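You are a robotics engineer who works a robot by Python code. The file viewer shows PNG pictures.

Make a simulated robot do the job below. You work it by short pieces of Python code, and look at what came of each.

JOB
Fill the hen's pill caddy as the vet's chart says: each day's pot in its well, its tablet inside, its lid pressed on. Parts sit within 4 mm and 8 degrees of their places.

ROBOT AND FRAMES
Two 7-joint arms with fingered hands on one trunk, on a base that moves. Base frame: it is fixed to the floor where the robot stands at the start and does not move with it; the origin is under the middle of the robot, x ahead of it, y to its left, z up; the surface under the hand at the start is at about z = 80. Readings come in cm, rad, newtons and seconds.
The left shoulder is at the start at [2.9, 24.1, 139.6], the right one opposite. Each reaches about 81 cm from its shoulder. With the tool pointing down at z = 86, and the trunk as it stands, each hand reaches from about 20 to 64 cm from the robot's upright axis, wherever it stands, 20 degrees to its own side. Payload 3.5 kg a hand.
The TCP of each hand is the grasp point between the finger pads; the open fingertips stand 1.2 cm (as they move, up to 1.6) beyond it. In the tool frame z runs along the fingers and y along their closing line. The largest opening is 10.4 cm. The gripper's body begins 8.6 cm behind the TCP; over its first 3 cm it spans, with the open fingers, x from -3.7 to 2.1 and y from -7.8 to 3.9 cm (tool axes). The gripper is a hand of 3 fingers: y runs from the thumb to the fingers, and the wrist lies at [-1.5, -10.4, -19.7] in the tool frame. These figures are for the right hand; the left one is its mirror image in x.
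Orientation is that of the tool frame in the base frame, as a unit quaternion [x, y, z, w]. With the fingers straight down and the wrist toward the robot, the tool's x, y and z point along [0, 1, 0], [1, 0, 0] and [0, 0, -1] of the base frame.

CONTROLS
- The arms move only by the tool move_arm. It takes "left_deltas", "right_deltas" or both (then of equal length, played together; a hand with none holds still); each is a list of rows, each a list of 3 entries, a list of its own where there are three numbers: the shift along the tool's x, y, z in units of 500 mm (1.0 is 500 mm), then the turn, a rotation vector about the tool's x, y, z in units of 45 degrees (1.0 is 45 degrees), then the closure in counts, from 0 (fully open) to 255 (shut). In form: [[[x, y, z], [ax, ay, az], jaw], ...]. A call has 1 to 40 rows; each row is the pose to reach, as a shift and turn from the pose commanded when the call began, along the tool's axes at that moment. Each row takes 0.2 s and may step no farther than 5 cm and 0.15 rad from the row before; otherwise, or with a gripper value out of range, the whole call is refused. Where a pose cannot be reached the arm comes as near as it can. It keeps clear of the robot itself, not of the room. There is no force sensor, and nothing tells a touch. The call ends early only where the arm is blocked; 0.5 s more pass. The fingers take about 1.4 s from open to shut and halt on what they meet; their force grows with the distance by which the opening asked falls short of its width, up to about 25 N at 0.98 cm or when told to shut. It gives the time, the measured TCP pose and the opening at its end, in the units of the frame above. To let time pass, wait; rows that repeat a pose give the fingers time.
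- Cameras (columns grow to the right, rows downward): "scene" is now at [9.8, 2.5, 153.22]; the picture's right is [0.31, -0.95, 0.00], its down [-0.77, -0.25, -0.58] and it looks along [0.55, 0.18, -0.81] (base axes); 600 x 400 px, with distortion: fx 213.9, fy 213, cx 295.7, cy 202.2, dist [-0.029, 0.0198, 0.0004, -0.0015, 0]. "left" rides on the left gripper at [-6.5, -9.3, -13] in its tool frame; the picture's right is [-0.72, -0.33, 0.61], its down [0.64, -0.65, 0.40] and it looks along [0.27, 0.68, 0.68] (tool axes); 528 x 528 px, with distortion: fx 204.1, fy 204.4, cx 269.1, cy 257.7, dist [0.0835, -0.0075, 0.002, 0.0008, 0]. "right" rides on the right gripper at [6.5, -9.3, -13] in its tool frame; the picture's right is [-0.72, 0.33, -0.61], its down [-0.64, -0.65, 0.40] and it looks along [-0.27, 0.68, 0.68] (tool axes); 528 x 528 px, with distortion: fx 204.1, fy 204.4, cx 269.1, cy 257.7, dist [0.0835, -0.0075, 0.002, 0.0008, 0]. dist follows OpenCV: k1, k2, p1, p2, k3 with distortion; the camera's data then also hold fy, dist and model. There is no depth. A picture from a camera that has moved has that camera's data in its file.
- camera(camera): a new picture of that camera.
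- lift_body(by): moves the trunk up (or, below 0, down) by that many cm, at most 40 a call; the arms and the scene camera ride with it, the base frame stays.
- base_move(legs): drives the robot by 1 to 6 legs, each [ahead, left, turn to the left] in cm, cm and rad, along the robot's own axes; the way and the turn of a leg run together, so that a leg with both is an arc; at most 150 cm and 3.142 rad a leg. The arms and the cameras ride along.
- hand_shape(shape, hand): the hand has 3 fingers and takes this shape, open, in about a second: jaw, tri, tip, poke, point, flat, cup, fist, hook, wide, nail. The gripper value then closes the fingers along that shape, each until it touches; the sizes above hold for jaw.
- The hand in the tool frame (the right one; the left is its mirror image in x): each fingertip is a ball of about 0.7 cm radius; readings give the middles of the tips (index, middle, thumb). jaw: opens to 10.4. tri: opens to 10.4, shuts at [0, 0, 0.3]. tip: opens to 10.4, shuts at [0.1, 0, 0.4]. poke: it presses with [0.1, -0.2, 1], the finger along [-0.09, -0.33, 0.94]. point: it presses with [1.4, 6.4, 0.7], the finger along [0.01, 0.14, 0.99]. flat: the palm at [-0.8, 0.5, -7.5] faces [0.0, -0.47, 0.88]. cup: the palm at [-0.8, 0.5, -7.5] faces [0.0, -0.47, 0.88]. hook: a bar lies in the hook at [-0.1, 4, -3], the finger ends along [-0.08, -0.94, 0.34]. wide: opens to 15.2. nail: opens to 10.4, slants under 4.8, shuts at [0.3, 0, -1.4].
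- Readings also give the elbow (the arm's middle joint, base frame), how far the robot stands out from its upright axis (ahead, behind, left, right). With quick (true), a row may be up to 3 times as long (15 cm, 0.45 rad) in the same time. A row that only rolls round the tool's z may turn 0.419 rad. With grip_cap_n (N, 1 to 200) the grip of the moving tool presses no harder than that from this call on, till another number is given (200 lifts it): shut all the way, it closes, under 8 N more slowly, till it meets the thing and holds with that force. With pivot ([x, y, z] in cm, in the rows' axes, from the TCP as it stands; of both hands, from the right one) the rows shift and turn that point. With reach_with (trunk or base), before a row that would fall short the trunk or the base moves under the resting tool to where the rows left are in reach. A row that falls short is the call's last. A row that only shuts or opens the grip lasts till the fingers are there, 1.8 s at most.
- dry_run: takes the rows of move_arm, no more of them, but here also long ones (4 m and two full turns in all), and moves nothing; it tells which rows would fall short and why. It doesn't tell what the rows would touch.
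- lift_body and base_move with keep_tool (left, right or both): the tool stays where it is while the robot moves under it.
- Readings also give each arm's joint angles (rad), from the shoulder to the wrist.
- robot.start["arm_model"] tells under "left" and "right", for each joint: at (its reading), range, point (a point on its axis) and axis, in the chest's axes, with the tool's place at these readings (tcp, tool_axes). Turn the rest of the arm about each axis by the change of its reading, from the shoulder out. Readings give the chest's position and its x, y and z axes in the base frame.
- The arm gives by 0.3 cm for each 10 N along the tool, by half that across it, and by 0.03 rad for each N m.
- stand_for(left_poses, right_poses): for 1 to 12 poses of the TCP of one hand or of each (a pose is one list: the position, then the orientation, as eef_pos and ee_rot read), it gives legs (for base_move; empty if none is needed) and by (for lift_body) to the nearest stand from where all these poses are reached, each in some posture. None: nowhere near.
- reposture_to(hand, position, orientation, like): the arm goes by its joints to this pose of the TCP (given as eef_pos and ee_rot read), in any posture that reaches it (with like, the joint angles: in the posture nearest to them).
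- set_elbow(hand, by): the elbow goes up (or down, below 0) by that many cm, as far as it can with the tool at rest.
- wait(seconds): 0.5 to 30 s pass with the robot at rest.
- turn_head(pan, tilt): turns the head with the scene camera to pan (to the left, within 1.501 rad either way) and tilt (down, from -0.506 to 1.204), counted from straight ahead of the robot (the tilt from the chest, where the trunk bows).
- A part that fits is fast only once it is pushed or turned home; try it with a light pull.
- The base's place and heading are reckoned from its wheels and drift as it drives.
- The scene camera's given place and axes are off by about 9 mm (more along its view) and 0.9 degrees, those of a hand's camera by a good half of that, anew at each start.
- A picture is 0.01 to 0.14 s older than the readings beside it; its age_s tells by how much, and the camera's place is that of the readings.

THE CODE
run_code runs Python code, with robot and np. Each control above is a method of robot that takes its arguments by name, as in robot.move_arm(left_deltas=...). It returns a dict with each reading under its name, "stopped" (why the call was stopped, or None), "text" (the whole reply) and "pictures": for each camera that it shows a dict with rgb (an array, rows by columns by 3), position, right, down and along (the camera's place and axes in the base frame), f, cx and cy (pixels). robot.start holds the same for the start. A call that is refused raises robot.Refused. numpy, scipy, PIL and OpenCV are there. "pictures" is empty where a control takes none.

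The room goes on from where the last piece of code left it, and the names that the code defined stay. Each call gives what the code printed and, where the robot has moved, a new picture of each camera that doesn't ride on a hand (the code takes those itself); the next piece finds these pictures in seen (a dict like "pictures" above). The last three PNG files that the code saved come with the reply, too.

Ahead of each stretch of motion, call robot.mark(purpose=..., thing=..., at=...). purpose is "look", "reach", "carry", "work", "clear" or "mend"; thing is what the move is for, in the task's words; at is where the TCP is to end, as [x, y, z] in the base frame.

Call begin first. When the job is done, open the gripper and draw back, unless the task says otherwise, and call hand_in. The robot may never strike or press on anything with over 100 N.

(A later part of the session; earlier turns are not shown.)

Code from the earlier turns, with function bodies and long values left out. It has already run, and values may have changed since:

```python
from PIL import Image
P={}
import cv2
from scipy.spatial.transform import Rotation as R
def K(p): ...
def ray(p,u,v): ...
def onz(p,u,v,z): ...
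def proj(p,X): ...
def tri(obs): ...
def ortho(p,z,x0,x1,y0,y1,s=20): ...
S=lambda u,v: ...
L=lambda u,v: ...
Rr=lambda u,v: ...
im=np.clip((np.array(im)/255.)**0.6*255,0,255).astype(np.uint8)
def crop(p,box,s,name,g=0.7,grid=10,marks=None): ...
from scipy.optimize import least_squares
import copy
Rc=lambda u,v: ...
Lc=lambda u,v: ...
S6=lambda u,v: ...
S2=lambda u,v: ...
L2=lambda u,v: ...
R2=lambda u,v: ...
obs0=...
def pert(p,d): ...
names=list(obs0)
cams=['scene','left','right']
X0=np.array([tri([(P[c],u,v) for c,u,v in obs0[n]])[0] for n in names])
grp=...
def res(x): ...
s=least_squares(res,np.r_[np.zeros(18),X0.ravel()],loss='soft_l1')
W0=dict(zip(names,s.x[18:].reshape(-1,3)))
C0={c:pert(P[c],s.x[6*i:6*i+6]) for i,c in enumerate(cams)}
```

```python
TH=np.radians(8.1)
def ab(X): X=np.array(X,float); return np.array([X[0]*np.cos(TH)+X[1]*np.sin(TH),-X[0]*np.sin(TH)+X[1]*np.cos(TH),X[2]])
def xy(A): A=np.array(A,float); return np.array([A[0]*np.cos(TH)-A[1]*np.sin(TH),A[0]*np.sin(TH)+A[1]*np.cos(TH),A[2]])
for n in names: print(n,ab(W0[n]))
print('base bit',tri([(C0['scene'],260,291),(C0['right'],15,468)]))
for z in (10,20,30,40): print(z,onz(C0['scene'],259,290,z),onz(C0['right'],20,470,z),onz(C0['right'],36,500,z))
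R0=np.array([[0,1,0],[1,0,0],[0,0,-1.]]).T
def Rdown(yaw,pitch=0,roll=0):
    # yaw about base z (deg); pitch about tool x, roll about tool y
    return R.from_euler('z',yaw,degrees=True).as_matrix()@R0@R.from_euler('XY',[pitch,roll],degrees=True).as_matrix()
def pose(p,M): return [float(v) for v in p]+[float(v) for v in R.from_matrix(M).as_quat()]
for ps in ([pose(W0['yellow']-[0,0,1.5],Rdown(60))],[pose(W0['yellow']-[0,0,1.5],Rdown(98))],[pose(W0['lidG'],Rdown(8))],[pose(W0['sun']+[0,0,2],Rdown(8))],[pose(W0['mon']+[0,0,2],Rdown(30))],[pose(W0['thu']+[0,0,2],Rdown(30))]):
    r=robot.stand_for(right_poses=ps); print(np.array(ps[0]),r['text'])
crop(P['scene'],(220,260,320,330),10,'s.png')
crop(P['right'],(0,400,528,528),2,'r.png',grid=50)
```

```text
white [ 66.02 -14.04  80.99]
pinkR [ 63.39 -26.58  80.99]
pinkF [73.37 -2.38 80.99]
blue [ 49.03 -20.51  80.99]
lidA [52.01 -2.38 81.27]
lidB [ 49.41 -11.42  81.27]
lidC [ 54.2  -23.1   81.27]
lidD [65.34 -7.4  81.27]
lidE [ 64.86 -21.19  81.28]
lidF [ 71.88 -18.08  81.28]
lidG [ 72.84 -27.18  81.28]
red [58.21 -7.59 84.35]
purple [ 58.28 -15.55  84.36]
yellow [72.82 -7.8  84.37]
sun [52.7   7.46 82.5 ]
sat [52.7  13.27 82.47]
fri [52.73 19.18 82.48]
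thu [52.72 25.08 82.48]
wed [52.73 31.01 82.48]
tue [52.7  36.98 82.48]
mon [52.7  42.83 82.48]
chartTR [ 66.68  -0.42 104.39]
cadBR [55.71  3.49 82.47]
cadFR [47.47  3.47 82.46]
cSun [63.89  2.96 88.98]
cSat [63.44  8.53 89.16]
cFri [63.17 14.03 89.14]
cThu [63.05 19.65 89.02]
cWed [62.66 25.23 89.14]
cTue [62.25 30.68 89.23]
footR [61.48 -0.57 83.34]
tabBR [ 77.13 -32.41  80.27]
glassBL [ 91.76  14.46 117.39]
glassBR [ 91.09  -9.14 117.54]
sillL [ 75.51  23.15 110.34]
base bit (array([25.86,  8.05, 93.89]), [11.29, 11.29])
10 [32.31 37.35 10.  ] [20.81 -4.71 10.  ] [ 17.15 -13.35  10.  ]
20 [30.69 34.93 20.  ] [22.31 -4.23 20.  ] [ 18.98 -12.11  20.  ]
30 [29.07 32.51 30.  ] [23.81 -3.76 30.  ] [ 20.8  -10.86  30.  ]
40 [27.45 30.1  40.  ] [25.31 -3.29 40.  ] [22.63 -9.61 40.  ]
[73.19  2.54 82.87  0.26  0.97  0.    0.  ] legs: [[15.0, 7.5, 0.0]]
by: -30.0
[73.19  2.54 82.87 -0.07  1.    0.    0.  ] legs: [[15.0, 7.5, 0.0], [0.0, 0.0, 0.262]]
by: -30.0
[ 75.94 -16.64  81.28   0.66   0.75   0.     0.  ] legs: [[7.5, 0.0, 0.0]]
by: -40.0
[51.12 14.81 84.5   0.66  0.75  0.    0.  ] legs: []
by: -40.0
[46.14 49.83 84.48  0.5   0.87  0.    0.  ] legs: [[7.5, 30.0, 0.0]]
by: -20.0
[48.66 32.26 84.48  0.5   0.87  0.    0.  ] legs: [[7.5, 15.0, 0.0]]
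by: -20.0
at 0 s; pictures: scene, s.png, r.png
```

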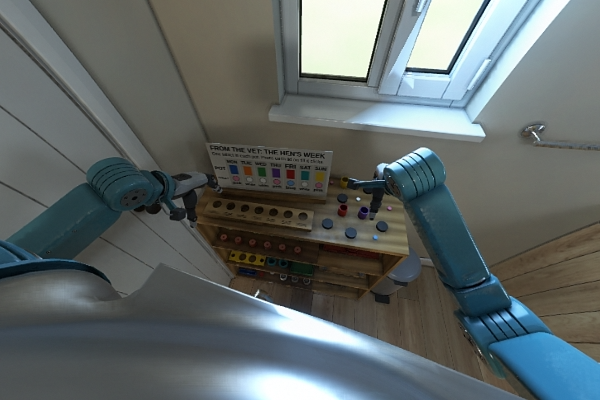

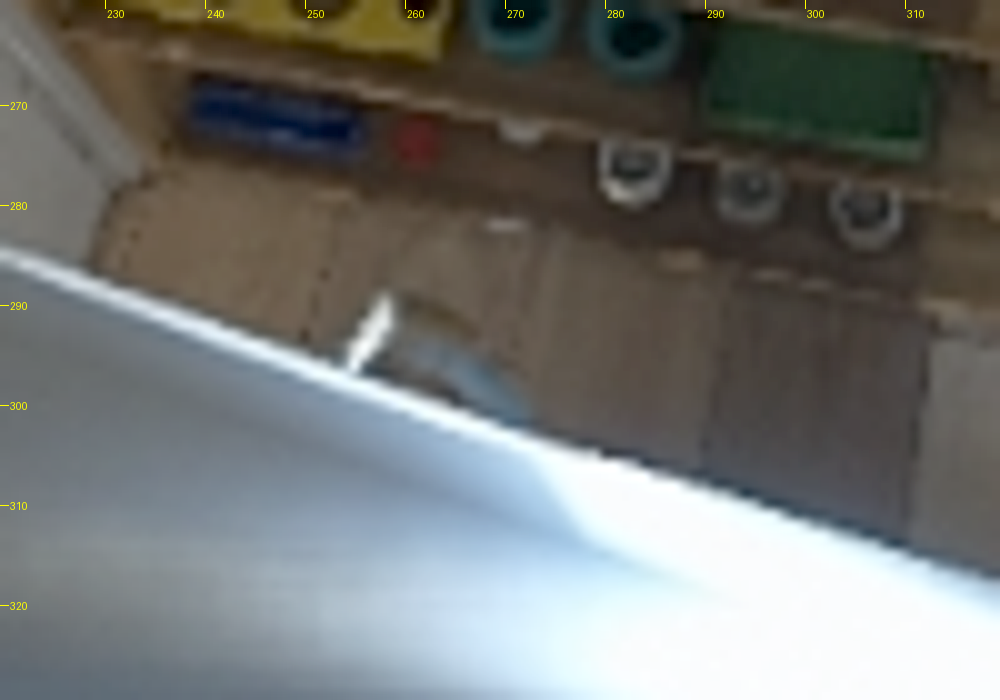

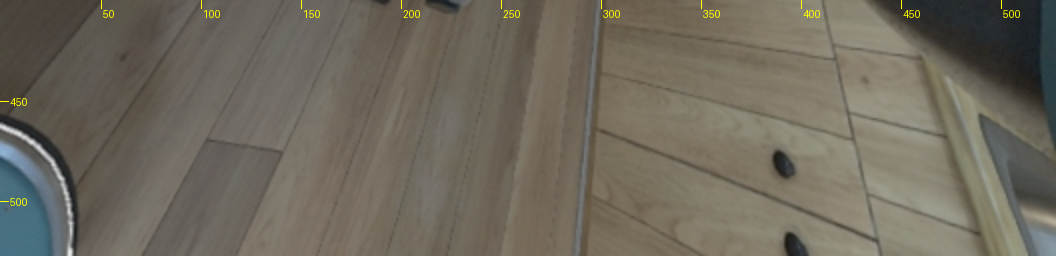

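```python
for uv in [(744,766),(779,831),(825,892),(882,965),(935,1025)]:
    c,u,v=L2(*uv); print(ab(onz(C0[c],u,v,0)))
print(proj(C0['left'],[[31,35,20],[32,37,10],[33,39,0]]))
AM=robot.start['arm_model']
def fk(side,q,full=False):
    m=AM[side];M=np.eye(3);t=np.zeros(3);pts=[];axs=[]
    for i in range(7):
        p=np.array(m['point'][i]);a=np.array(m['axis'][i]);a=a/np.linalg.norm(a)
        pts.append(M@p+t);axs.append(M@a)
        Q=R.from_rotvec(a*(q[i]-m['at'][i])).as_matrix()
        t=t+M@(p-Q@p);M=M@Q
    T=M@np.array(m['tcp'])+t;A=M@np.array(m['tool_axes']).T
    return (T,A,np.array(pts),np.array(axs)) if full else (T,A)
for s_ in ('left','right'):
    T,A,pts,axs=fk(s_,robot.start[s_+'_joint angles'],True)
    cp=np.array(robot.start['chest position']);ca=np.array(robot.start['chest axes']).T
    print(cp+ca@T,robot.start[s_+'_eef_pos']); print((pts-T)@A)
    print(fk(s_,np.zeros(7),True)[2])
r=robot.dry_run(right_deltas=[[[0,0.3,0.4],[0,0,0],0]]);print(r['text'])
r=robot.dry_run(right_deltas=[[[0.1,0.5,0.5],[0,0,-1.5],0]]);print(r['text'])
```

```text
[44.55 52.95  0.  ]
[33.19 55.76  0.  ]
[23.42 55.85  0.  ]
[13.81 55.65  0.  ]
[ 6.99 54.71  0.  ]
[[424.65 368.62]
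 [420.82 369.91]
 [417.66 370.97]]
[ 31.67  35.79 108.29] [31.81, 35.71, 108.33]
[[-18.38 -28.92 -31.29]
 [-11.68 -28.92 -31.28]
 [ -4.78 -31.76 -26.16]
 [ 11.92 -35.68 -13.53]
 [  9.87 -26.59 -14.45]
 [  1.51 -10.45 -19.72]
 [  1.51  -7.14 -15.33]]
[[  2.    17.35   0.  ]
 [  2.    24.05   0.  ]
 [  2.    24.05  -9.05]
 [  4.87  24.06 -30.16]
 [  2.    24.05 -39.07]
 [  2.    24.05 -58.  ]
 [  2.    24.05 -63.5 ]]
[ 46.7   -5.95 109.73] [46.94, -6.15, 109.83]
[[-11.31 -43.98 -29.8 ]
 [-18.01 -43.99 -29.79]
 [-19.29 -39.1  -22.29]
 [-20.35 -25.72  -5.74]
 [-14.18 -19.41  -8.87]
 [ -1.51 -10.44 -19.72]
 [ -1.51  -7.14 -15.32]]
[[  2.   -17.35   0.  ]
 [  2.   -24.05   0.  ]
 [  1.99 -24.06  -9.05]
 [  4.87 -24.05 -30.16]
 [  1.99 -24.05 -39.07]
 [  1.99 -24.06 -58.  ]
 [  1.99 -24.05 -63.49]]
right hand would fall short: row 1 (row 1: the arm is stretched; short by 1.4 cm and 0.0 rad; the last pose is in reach with the trunk moved by -10.0 cm; with reach_with the robot looks for a place from which the rows are in reach)
right fingertips at the last pose, as now bent (base frame): [[67.7, -5.4, 89.4], [67.8, -7.1, 89.3], [56.0, -6.0, 89.5]]
right hand would fall short: row 1 (row 1: the arm is stretched; short by 15.3 cm and 0.489 rad; the last pose is in reach with the trunk moved by -35.0 cm; with reach_with the robot looks for a place from which the rows are in reach)
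right fingertips at the last pose, as now bent (base frame): [[73.5, 4.6, 84.4], [75.1, 4.0, 84.3], [69.6, -6.5, 84.5]]
at 0 s; pictures: scene
```

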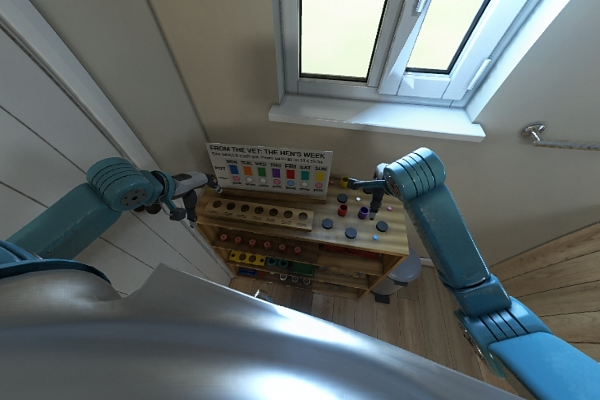

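```python
ST={}
def upd(r):
    for k,v in r.items():
        if k not in('pictures','text'): ST[k]=v
    if r.get('stopped'): print('STOPPED',r['stopped'])
    return r
upd(robot.start)
SHOTS=[]
def shot(c,tag=''):
    r=robot.camera(camera=c);upd(r);p=dict(r['pictures'][c]);p['cam']=c;p['tag']=tag;p['st']=copy.deepcopy(ST)
    SHOTS.append(p);return p
for c in cams:
    p=dict(P[c]);p['cam']=c;p['tag']='start';p['st']=copy.deepcopy(ST);SHOTS.append(p)
robot.mark(purpose='reach',thing='pots on the table',at=[63,-10,110])
r=upd(robot.base_move(legs=[[16,-4,0]]));print(r['text'])
pr=shot('right','b1');pl=shot('left','b1');ps=shot('scene','b1')
crop(pr,(0,0,528,528),2,'r.png',grid=50);crop(pl,(0,0,528,528),2,'l.png',grid=50)
```

```text
time_s: 1.8
left_eef_pos: [47.68, 31.79, 108.25]
left_ee_rot: [0.706, 0.708, 0.0, 0.0]
left_gripper_width: 10.34
left_shape: jaw
left_fingertips: [[-0.57, 5.79, 0.4], [1.18, 5.87, 0.42], [0.03, -5.91, 0.19]]
left_joint angles: [-0.482, 0.867, 0.339, 2.438, 0.672, -1.276, 0.48]
left_elbow: [11.8, 43.9, 121.54]
right_eef_pos: [62.76, -9.91, 109.66]
right_ee_rot: [0.707, 0.707, -0.001, 0.0]
right_gripper_width: 10.35
right_shape: jaw
right_fingertips: [[0.65, 5.77, 0.27], [-1.15, 5.94, 0.39], [0.0, -5.9, 0.2]]
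right_joint angles: [0.604, 0.141, -0.73, 1.888, 0.061, -1.744, 0.747]
right_elbow: [37.18, -30.39, 115.66]
trunk travel left (down, up): [-49.1, 26.4]
robot x, y, heading: [15.92, -3.89, -0.003]
stands out: [54.5, 24.0, 55.3, 33.0]
chest position: [16.83, -4.0, 139.65]
chest axes: [[0.9997, 0.0013, -0.0262], [-0.0013, 1.0, 0.0002], [0.0262, -0.0002, 0.9997]]
head pan, tilt: [0.318, 0.948]
at 2 s; pictures: scene, r.png, l.png
```

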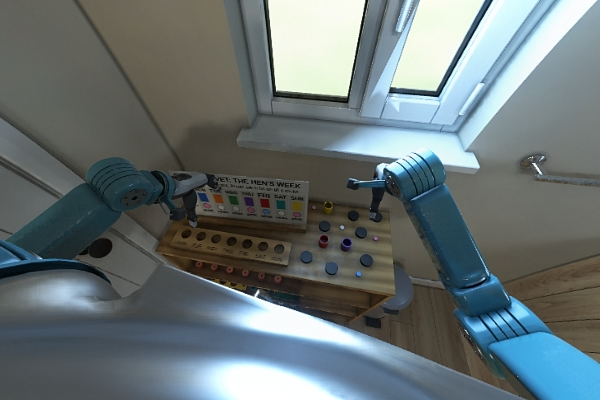

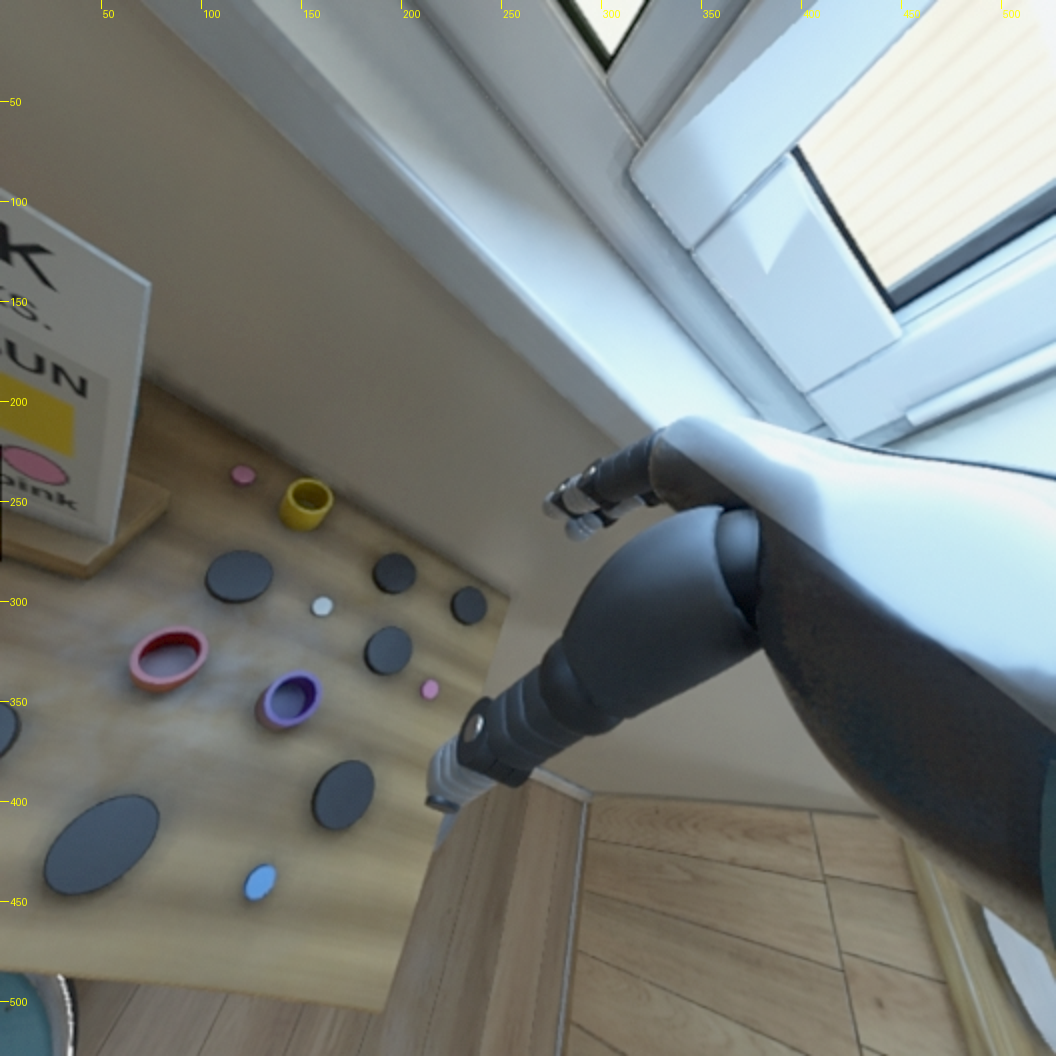

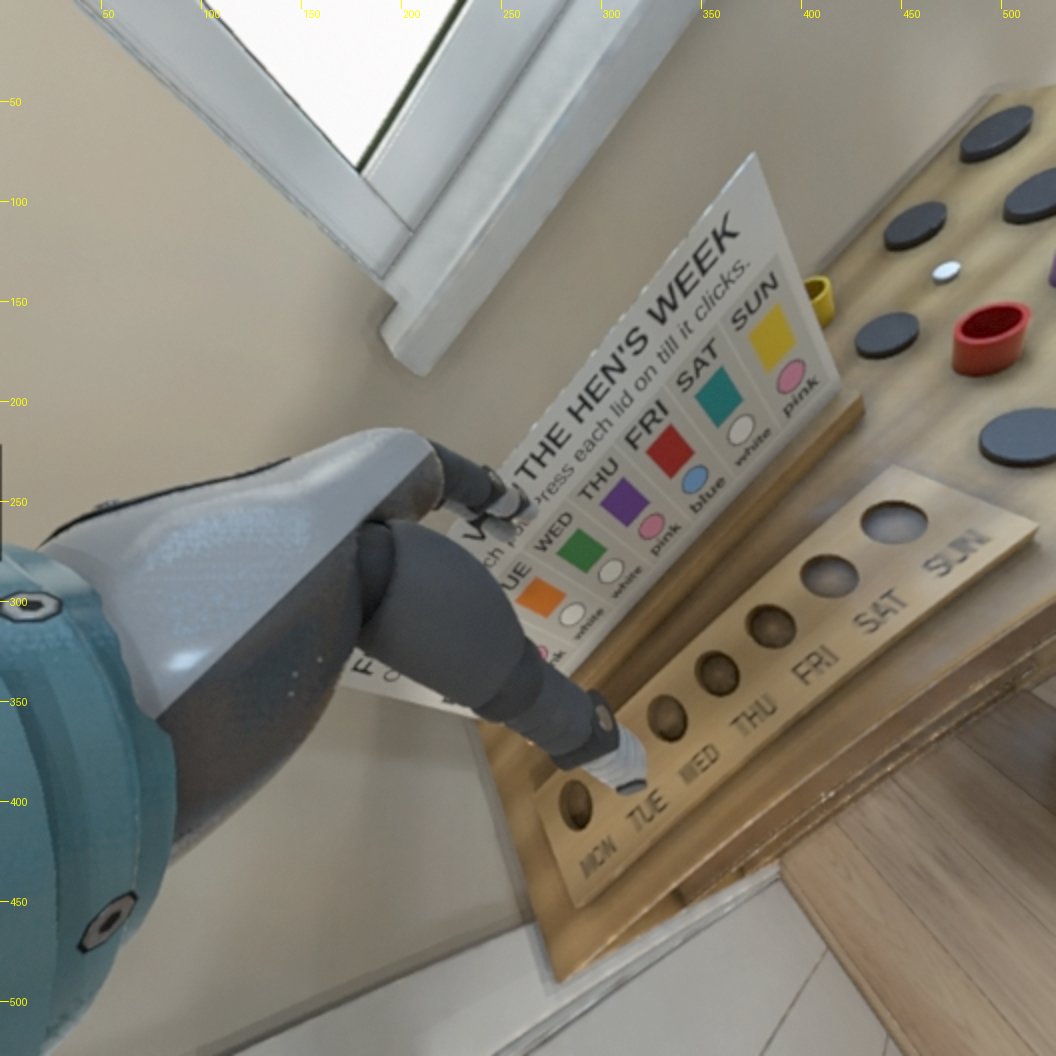

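```python
def brief():
    for k in ['time_s','left_eef_pos','left_ee_rot','left_elbow','left_joint angles','right_eef_pos','right_ee_rot','right_elbow','right_joint angles','trunk travel left (down, up)','robot x, y, heading','stands out','chest position','chest axes']: print(k,ST[k])
robot.mark(purpose='reach',thing='pots on the table',at=[62.8,-9.9,109.7])
r=upd(robot.lift_body(by=-12,keep_tool='both'));brief()
```

```text
time_s 3.1
left_eef_pos [47.74, 31.82, 108.34]
left_ee_rot [0.706, 0.708, 0.001, 0.001]
left_elbow [13.3, 44.84, 119.18]
left_joint angles [-0.456, 0.918, 0.449, 2.508, 0.785, -1.375, 0.515]
right_eef_pos [62.78, -9.9, 109.81]
right_ee_rot [0.707, 0.707, 0.0, 0.0]
right_elbow [39.16, -29.57, 112.72]
right_joint angles [0.679, 0.115, -0.702, 1.946, 0.089, -1.866, 0.731]
trunk travel left (down, up) [-45.3, 30.1]
robot x, y, heading [15.96, -3.9, -0.003]
stands out [54.4, 24.0, 56.5, 32.5]
chest position [17.2, -3.94, 135.88]
chest axes [[0.9993, 0.0014, -0.0379], [-0.0014, 1.0, 0.0], [0.0379, 0.0, 0.9993]]
at 3 s; pictures: scene
```

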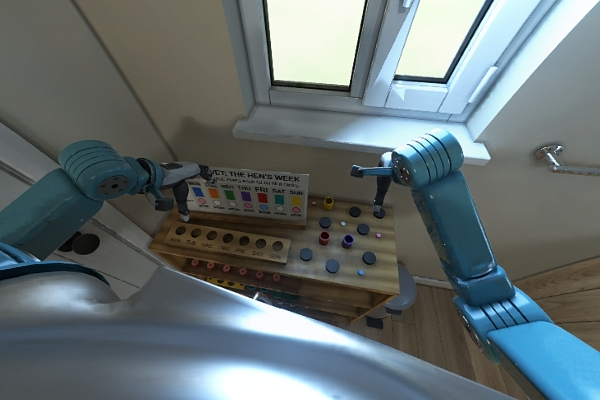

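```python
print(r['text'][:300])
r=upd(robot.lift_body(by=-12,keep_tool='right'));brief();print(r['text'][:200])
```

```text
time_s: 3.1
left_eef_pos: [47.74, 31.82, 108.34]
left_ee_rot: [0.706, 0.708, 0.001, 0.001]
left_gripper_width: 10.34
left_shape: jaw
left_fingertips: [[-0.57, 5.79, 0.4], [1.18, 5.87, 0.42], [0.03, -5.91, 0.19]]
left_joint angles: [-0.456, 0.918, 0.449, 2.508, 0.785, -1.375, 0.515]
left_elbow: [13.3
time_s 6.8
left_eef_pos [48.18, 31.77, 94.67]
left_ee_rot [0.706, 0.708, -0.021, -0.02]
left_elbow [14.43, 44.06, 106.59]
left_joint angles [-0.429, 0.873, 0.454, 2.512, 0.782, -1.405, 0.476]
right_eef_pos [62.78, -10.01, 109.73]
right_ee_rot [0.707, 0.707, 0.0, 0.0]
right_elbow [49.8, -35.01, 115.01]
right_joint angles [1.321, 0.323, -0.983, 2.039, 0.724, -2.014, 1.216]
trunk travel left (down, up) [-33.3, 42.1]
robot x, y, heading [15.96, -3.9, -0.003]
stands out [54.5, 24.0, 55.6, 38.1]
chest position [19.57, -4.01, 123.89]
chest axes [[0.9947, 0.0014, -0.1026], [-0.0014, 1.0, 0.0], [0.1026, 0.0001, 0.9947]]
time_s: 6.8
left_eef_pos: [48.18, 31.77, 94.67]
left_ee_rot: [0.706, 0.708, -0.021, -0.02]
left_gripper_width: 10.34
left_shape: jaw
left_fingertips: [[-0.57, 5.79, 0.4], [1.18, 5.87, 0.42], [0.03, -5
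at 7 s; pictures: scene
```

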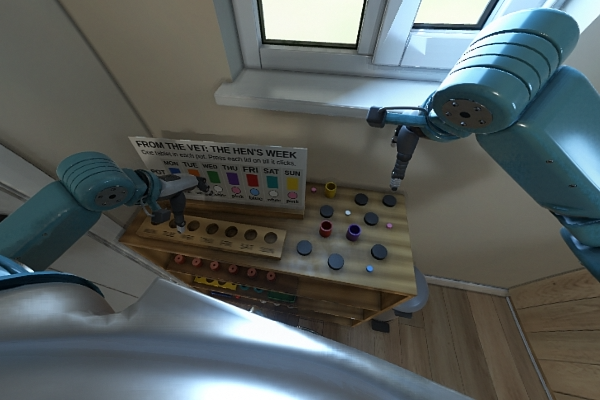

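```python
from scipy.spatial.transform import Slerp
CMD={}
def meas(side): return np.array(ST[side+'_eef_pos'],float),R.from_quat(ST[side+'_ee_rot']).as_matrix()
def sync(side,jaw=None):
    p,M=meas(side);CMD[side]=[p,M,CMD[side][2] if (jaw is None and side in CMD) else (jaw or 0)]
sync('left',0);sync('right',0)
def RT(yaw,pitch=0,roll=0): return Rdown(yaw+np.degrees(TH),pitch,roll)
def plan(side,wps,step=3.5,rstep=0.12,start=None):
    # wps: list of (pos,M,jaw[,step]) ; returns absolute rows
    p,M,j=start or CMD[side];out=[]
    for w in wps:
        q=np.array(w[0],float) if w[0] is not None else p;N=w[1] if w[1] is not None else M;k=w[2] if w[2] is not None else j
        st=w[3] if len(w)>3 else step
        rv=R.from_matrix(M.T@N).as_rotvec()
        n=max(1,int(np.ceil(max(np.linalg.norm(q-p)/st,np.linalg.norm(rv)/rstep)-1e-6)))
        for i in range(1,n+1):
            t=i/n;out.append((p+(q-p)*t,M@R.from_rotvec(rv*t).as_matrix(),j+(k-j)*t))
        p,M,j=q,N,k
    return out
def rows(side,path):
    p,M,_=CMD[side]
    return [[[float(v) for v in M.T@(q-p)/50],[float(v) for v in R.from_matrix(M.T@N).as_rotvec()/(np.pi/4)],int(round(k))] for q,N,k in path]
def dry(side,path):
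    rr=rows(side,path)
    if len(rr)>40: rr=[rr[int(i)] for i in np.linspace(0,len(rr)-1,40)]
    return robot.dry_run(**{side+'_deltas':rr})['text']
def run(side,path,**kw):
    for i in range(0,len(path),40):
        pa=path[i:i+40]
        r=upd(robot.move_arm(**{side+'_deltas':rows(side,pa)},**kw))
        CMD[side]=[pa[-1][0].copy(),pa[-1][1].copy(),int(round(pa[-1][2]))]
        p,M=meas(side)
        e=np.degrees(R.from_matrix(M@CMD[side][1].T).as_rotvec())
        print(side,'t',ST['time_s'],'ab',ab(p),'err',ab(p)-ab(CMD[side][0]),'rot',e,'w',ST[side+'_gripper_width'],'elbow',ab(ST[side+'_elbow']))
        if r.get('stopped'):
            print(r['text'][:600]);sync(side);raise RuntimeError('stopped')
    return r
path=plan('right',[(xy([67,-20,101]),RT(100),0)])
print(len(path),dry('right',path))
```

```text
16 every row is in reach
right fingertips at the last pose, as now bent (base frame): [[66.7, -4.9, 100.7], [68.3, -4.3, 100.6], [70.9, -15.9, 100.8]]
at 7 s; pictures: scene
```

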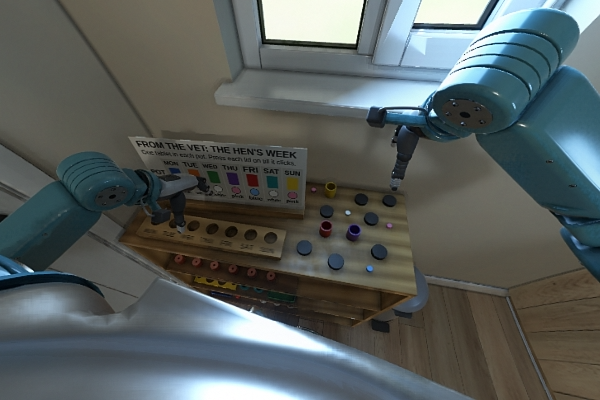

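```python
shot('right','t2');shot('left','t2');shot('scene','t2')
robot.mark(purpose='look',thing='the pots and tablets hidden behind the chart',at=list(xy([67,-20,101])))
run('right',path)
pr=shot('right','look1');ps=shot('scene','look1')
crop(pr,(0,0,528,528),2,'r.png',grid=50)
print(ST['right_joint angles'])
```

```text
right t 10.5 ab [ 66.93 -19.85 101.12] err [-0.07  0.15  0.12] rot [0.23 0.04 0.2 ] w 10.35 elbow [ 44.74 -40.53 115.35]
[1.339, 0.276, -0.988, 1.065, 1.656, -1.58, -1.182]
at 10 s; pictures: scene, r.png
```

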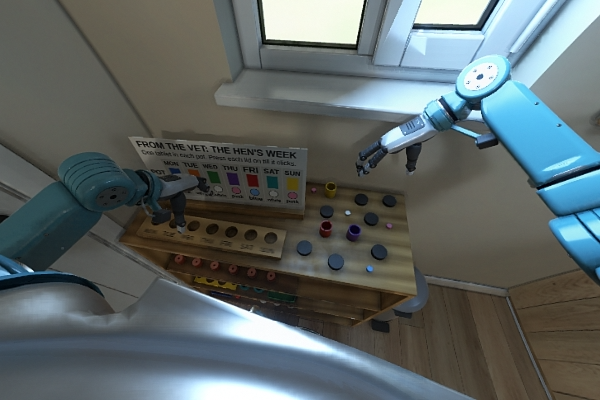

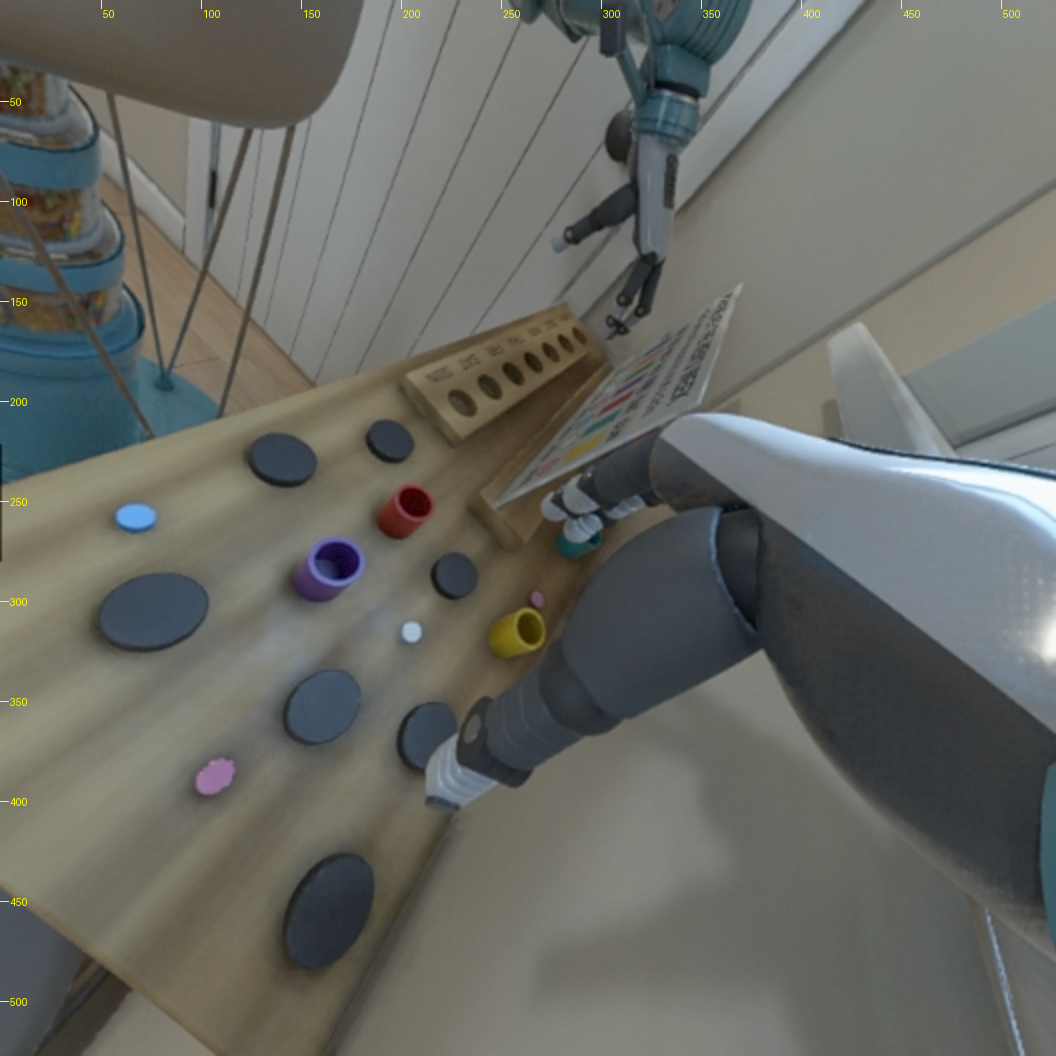

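```python
from scipy.ndimage import map_coordinates, gaussian_filter
from PIL import ImageDraw
def projM(o,Rm,p,X):
    c=(np.atleast_2d(X)-o)@Rm
    x=c[:,0]/c[:,2];y=c[:,1]/c[:,2];k1,k2,p1,p2,_=p['dist'];r2=x*x+y*y;g=1+k1*r2+k2*r2*r2
    return np.stack([p['f']*(x*g+2*p1*x*y+p2*(r2+2*x*x))+p['cx'],p['fy']*(y*g+p1*(r2+2*y*y)+2*p2*x*y)+p['cy']],1)
def camM(p):
    M=np.array([p['right'],p['down'],p['along']],float).T;U,_,V=np.linalg.svd(M);return np.array(p['position'],float),U@V
def rv2(v): return cv2.Rodrigues(np.array(v,float))[0]
HE={c:np.zeros(6) for c in cams}   # mount error in camera frame
EP={}                               # base drift per epoch
def epoch(p): return p.get('epoch',0 if p['tag']=='start' else 1)
def truecam(p,he=None,ep=None,ds=None):
    o,M=camM(p);he=HE[p['cam']] if he is None else he
    ds=p.get('ds',np.zeros(6)) if ds is None else ds
    o=o+M@he[:3]+ds[:3];M=rv2(ds[3:])@M@rv2(he[3:])
    ep=EP.get(epoch(p),np.zeros(3)) if ep is None else ep
    Q=rv2([0,0,ep[2]]);c=np.array([55,10,0.]);return Q@(o-c)+c+[ep[0],ep[1],0],Q@M
def TC(p):
    o,M=truecam(p);q=dict(p);q['position']=o;q['right'],q['down'],q['along']=M.T;return q
for i,c in enumerate(cams):
    o,M=camM(P[c]);d=s.x[6*i:6*i+6];HE[c]=np.r_[M.T@d[:3],M.T@d[3:]]
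print([(i,p['cam'],p['tag']) for i,p in enumerate(SHOTS)])
KIND={n:('tab' if n in grp[0] else 'lid' if n in grp[1] else 'pot' if n in grp[2] else 'well') for n in grp[0]+grp[1]+grp[2]+grp[3][:7]}
OBJ={n:W0[n][:2].copy() for n in KIND}
GEO={'tab':[0.8,81.0],'lid':[2.1,81.27],'pot':[1.65,84.36],'well':[1.7,82.48]}
def circ(c,r,z,n=48):
    t=np.arange(n)*2*np.pi/n;return np.stack([c[0]+r*np.cos(t),c[1]+r*np.sin(t),np.full(n,z)],1)
def overlay(p,box,s_,name,extra=None,g=0.7,objs=True):
    o,M=truecam(p);mk=[]
    for n in (OBJ if objs else []):
        X=circ(OBJ[n],*GEO[KIND[n]],n=20)
        if ((X-o)@M)[:,2].min()>2 and np.abs(((X-o)@M)[:,:2]/((X-o)@M)[:,2:]).max()<1.5: mk+=list(projM(o,M,p,X))
    if extra is not None: mk+=list(projM(o,M,p,np.array(extra)))
    crop(p,box,s_,name,g=g,grid=20 if s_>2 else 50,marks=mk)
overlay(SHOTS[3],(0,200,280,480),4,'a.png');overlay(SHOTS[9],(30,130,330,500),3,'b.png');overlay(SHOTS[7],(230,20,528,440),3,'c.png')
```

```text
[(0, 'scene', 'start'), (1, 'left', 'start'), (2, 'right', 'start'), (3, 'right', 'b1'), (4, 'left', 'b1'), (5, 'scene', 'b1'), (6, 'right', 't2'), (7, 'left', 't2'), (8, 'scene', 't2'), (9, 'right', 'look1'), (10, 'scene', 'look1')]
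at 10 s; pictures: a.png, b.png, c.png
```

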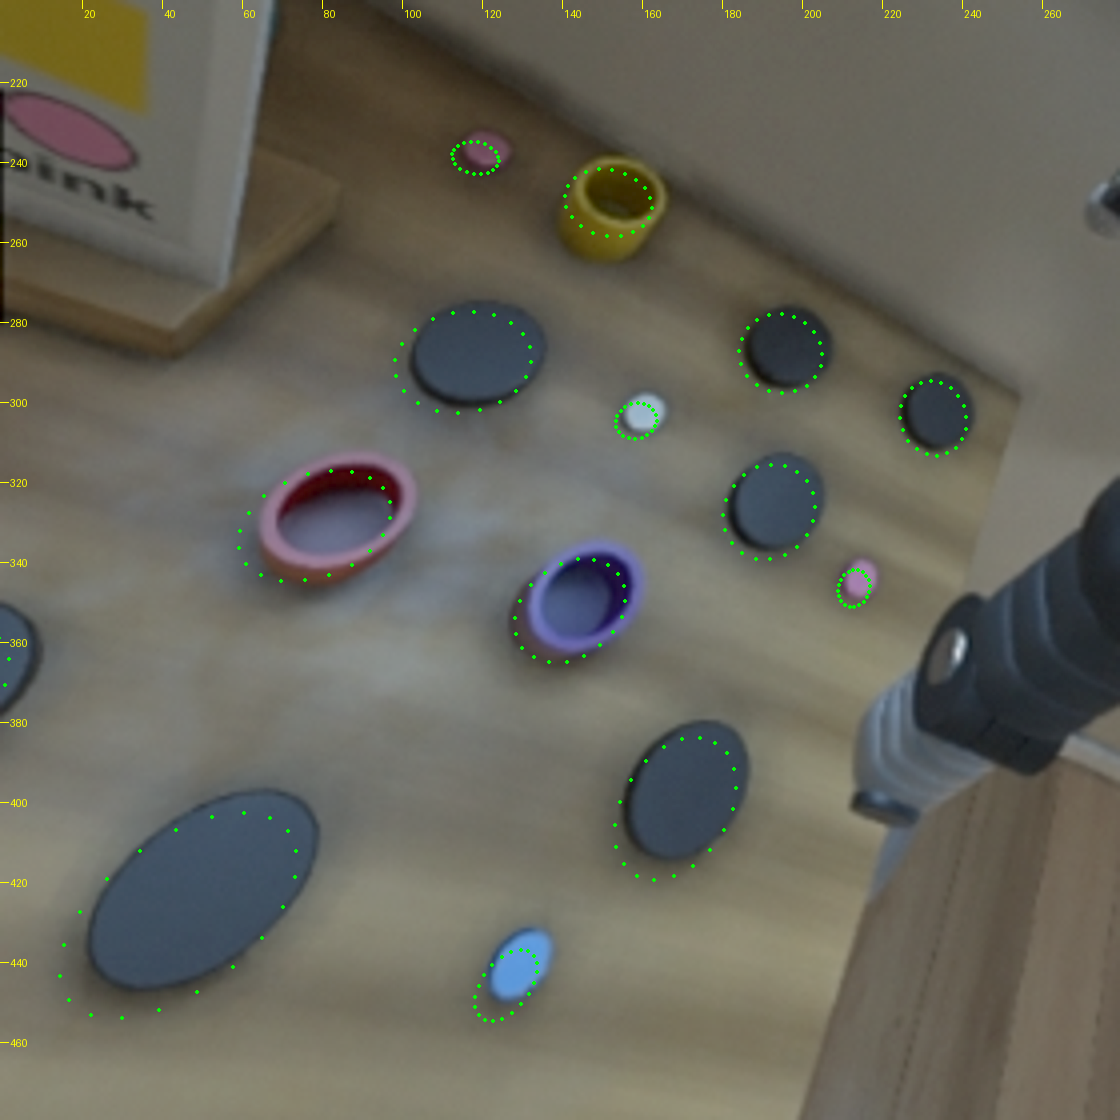

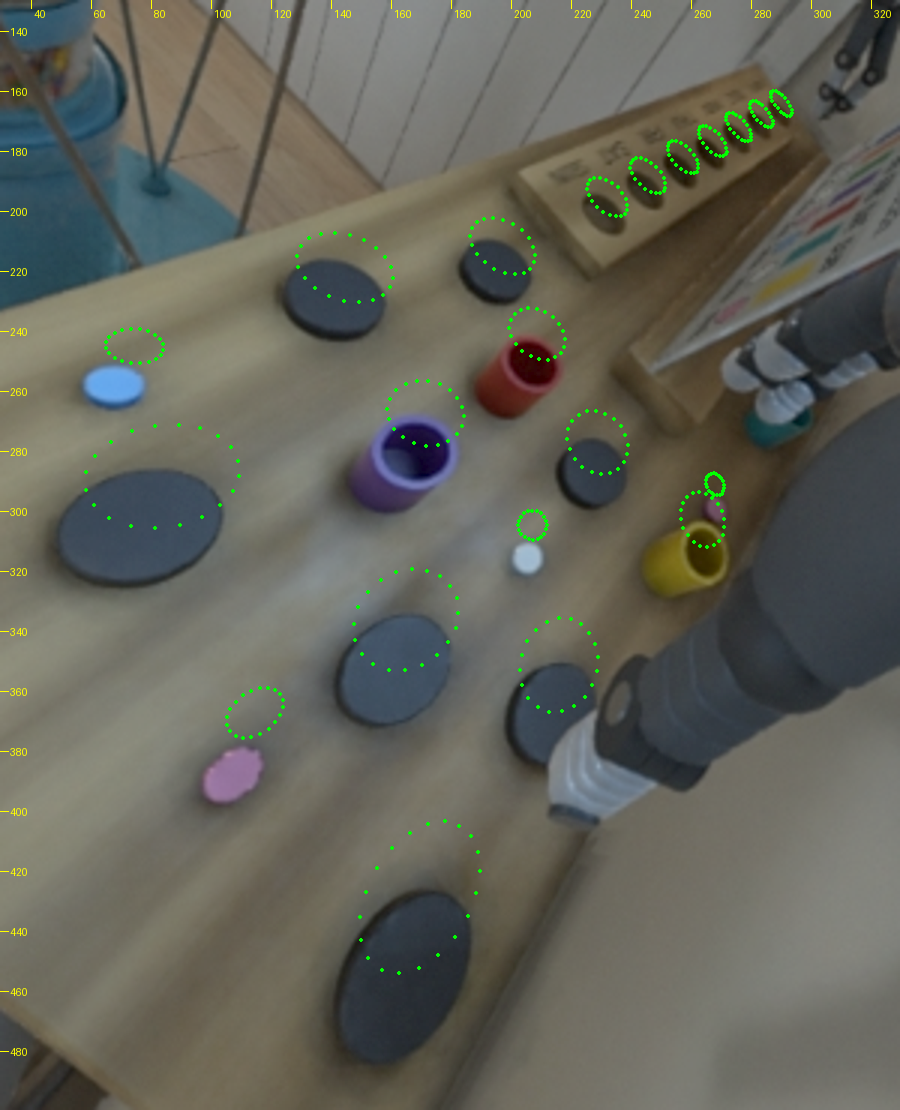

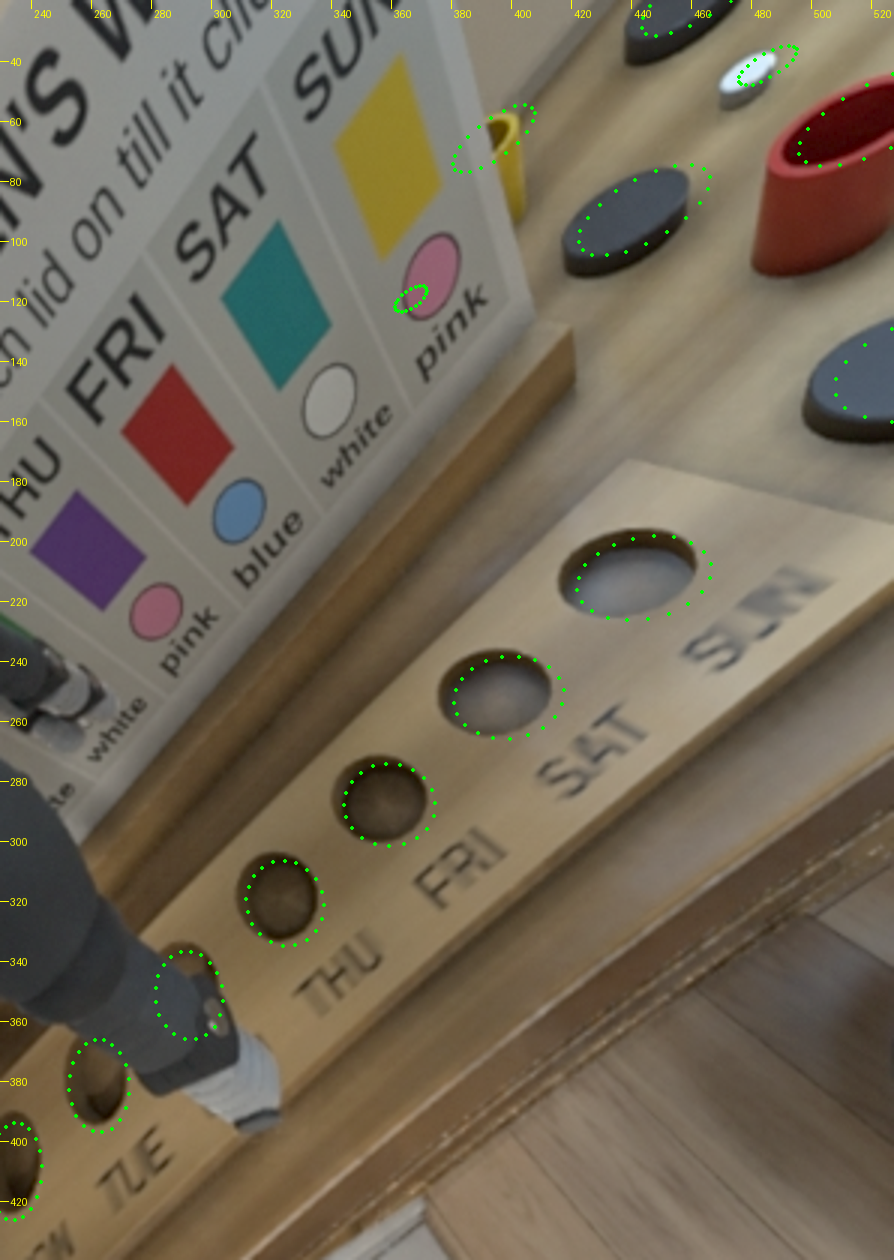

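```python
def cp(box,s_): return lambda u,v:(box[0]+(u+.5)/s_-.5,box[1]+(v+.5)/s_-.5)
PTS=[] # (shot index,name,u,v) centres of top circles
idx={'scene':0,'left':1,'right':2}
for n in KIND:
    for c,u,v in obs0[n]: PTS.append((idx[c],n,u,v))
f=cp((0,200),4)
for n,uv in dict(pinkF=(488,147),yellow=(617,191),lidD=(480,351),white=(645,412),lidF=(790,346),lidG=(938,411),lidE=(777,502),pinkR=(861,578),red=(337,510),purple=(587,596),lidC=(687,789),blue=(520,964),lidB=(204,888)).items(): PTS.append((3,n,*f(*uv)))
f=cp((30,130),3)
for n,uv in dict(blue=(114,384),lidB=(335,295),lidA=(497,267),red=(532,362),purple=(415,449),lidC=(141,524),lidD=(594,470),white=(528,557),lidE=(395,668),pinkR=(233,774),lidG=(406,976),yellow=(703,550),sun=(603,210)).items(): PTS.append((9,n,*f(*uv)))
f=cp((230,20),3)
for n,uv in dict(sun=(627,573),sat=(495,693),fri=(380,799),thu=(278,896),lidD=(627,213),white=(748,72)).items(): PTS.append((7,n,*f(*uv)))
EDG=[] # (shot,name,ring,pts(u,v) array)
def undist(p,uv):
    return cv2.undistortPointsIter(np.array(uv,float).reshape(-1,1,2),K(p),np.array(p['dist'],float),None,None,(3,50,1e-9)).reshape(-1,2)
RIN={'pot':1.25}
def solve(usepts=True,verbose=True,fixobj=False):
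    ons=list(OBJ);shots=sorted({a[0] for a in (PTS if usepts else [])}|{a[0] for a in EDG})
    eps=sorted({epoch(SHOTS[i]) for i in shots}-{1});gk=list(GEO)
    x0=np.r_[np.concatenate([HE[c] for c in cams]),np.concatenate([OBJ[n] for n in ons]),np.concatenate([GEO[k] for k in gk]),RIN['pot'],
             np.concatenate([EP.get(e,np.zeros(3)) for e in eps]+[np.zeros(0)]),np.concatenate([SHOTS[i].get('ds',np.zeros(6)) for i in shots])]
    def unpack(x):
        k=18;he={c:x[6*i:6*i+6] for i,c in enumerate(cams)}
        ob={n:x[k+2*i:k+2*i+2] for i,n in enumerate(ons)};k+=2*len(ons)
        ge={n:x[k+2*i:k+2*i+2] for i,n in enumerate(gk)};k+=2*len(gk);rin=x[k];k+=1
        ep={e:x[k+3*i:k+3*i+3] for i,e in enumerate(eps)};k+=3*len(eps)
        ds={e:x[k+6*i:k+6*i+6] for i,e in enumerate(shots)}
        return he,ob,ge,rin,ep,ds
    def res(x):
        he,ob,ge,rin,ep,ds=unpack(x)
        C={i:truecam(SHOTS[i],he[SHOTS[i]['cam']],ep.get(epoch(SHOTS[i]),np.zeros(3)),ds[i]) for i in shots}
        r=[]
        if usepts:
            for i,n,u,v in PTS: r.append((projM(*C[i],SHOTS[i],np.r_[ob[n],ge[KIND[n]][1]])[0]-[u,v])/0.7)
        for i,n,ring,nx,w in EDG:
            o,M=C[i];rr,z=ge[KIND[n]];rr=rin if ring=='in' else rr
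            d=nx@M.T;X=o+d*((z-o[2])/d[:,2])[:,None]
            e=(np.linalg.norm(X[:,:2]-ob[n],axis=1)-rr)*w
            r.append(np.sign(e)*np.sqrt(2*(np.sqrt(1+(e/.3)**2)-1))*.3/0.25/np.sqrt(max(1,len(e)/6)))
        for c in cams:
            s_=1 if c=='scene' else .6
            r+=[he[c][:3]/(.6*s_),he[c][3:]/(.009*s_)]
        for e in eps: r.append(ep[e]/[.5,.5,.01])
        for i in shots: r.append(ds[i]/[.07,.07,.07,.0025,.0025,.0025])
        return np.concatenate(r)
    so=least_squares(res,x0,x_scale='jac',max_nfev=15)
    he,ob,ge,rin,ep,ds=unpack(so.x)
    HE.update(he);OBJ.update(ob);GEO.update(ge);RIN['pot']=rin;EP.update(ep)
    for i in shots: SHOTS[i]['ds']=ds[i]
    if verbose:
        sd=np.sqrt(np.diag(np.linalg.pinv(so.jac.T@so.jac)));hs,os_,gs,_,_,_=unpack(sd);k6=np.array([1,1,1,57.3,57.3,57.3])
        print('cost',so.cost,'n',len(so.fun))
        for c in cams: print(c,he[c]*k6,'+-',hs[c]*k6)
        print({k:(v,gs[k]) for k,v in ge.items()},rin,{e:v*[1,1,57.3] for e,v in ep.items()})
        for i in shots: print(i,SHOTS[i]['cam'],ds[i]*k6)
solve()
overlay(SHOTS[3],(0,200,280,480),4,'a.png');overlay(SHOTS[9],(30,130,330,500),3,'b.png')
```

```text
code13:51: RuntimeWarning: invalid value encountered in sqrt
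  sd=np.sqrt(np.diag(np.linalg.pinv(so.jac.T@so.jac)));hs,os_,gs,_,_,_=unpack(sd);k6=np.array([1,1,1,57.3,57.3,57.3])
cost 17.762054586453928 n 225
scene [-0.42  0.16 -0.87 -0.07 -0.32  0.33] +- [0.46 0.47 0.38 0.32 0.31 0.27]
left [-0.09 -0.48  0.    0.08  0.01 -0.21] +- [0.23 0.27 0.23 0.21 0.23 0.21]
right [-0.01 -0.09  0.74  0.19  0.36 -0.09] +- [0.21 0.19 0.22 0.21 0.21 0.22]
{'tab': (array([14166.77,    80.75]), array([ nan, 0.38])), 'lid': (array([16907.28,    80.93]), array([0.  , 0.37])), 'pot': (array([37060.21,    84.11]), array([0.  , 0.36])), 'well': (array([17163.63,    82.37]), array([ nan, 0.37]))} -3020.2699811454113 {0: array([0.07, 0.08, 0.07])}
0 scene [-0.01  0.    0.01  0.03  0.02 -0.01]
1 left [ 0.01  0.01 -0.    0.   -0.01  0.06]
2 right [-0.   -0.01  0.03 -0.05 -0.09 -0.  ]
3 right [ 0.01  0.   -0.   -0.04 -0.03  0.04]
7 left [ 0.   -0.02  0.01 -0.04 -0.01 -0.03]
9 right [-0.01  0.01 -0.05 -0.06  0.02 -0.03]
at 10 s; pictures: a.png, b.png
```

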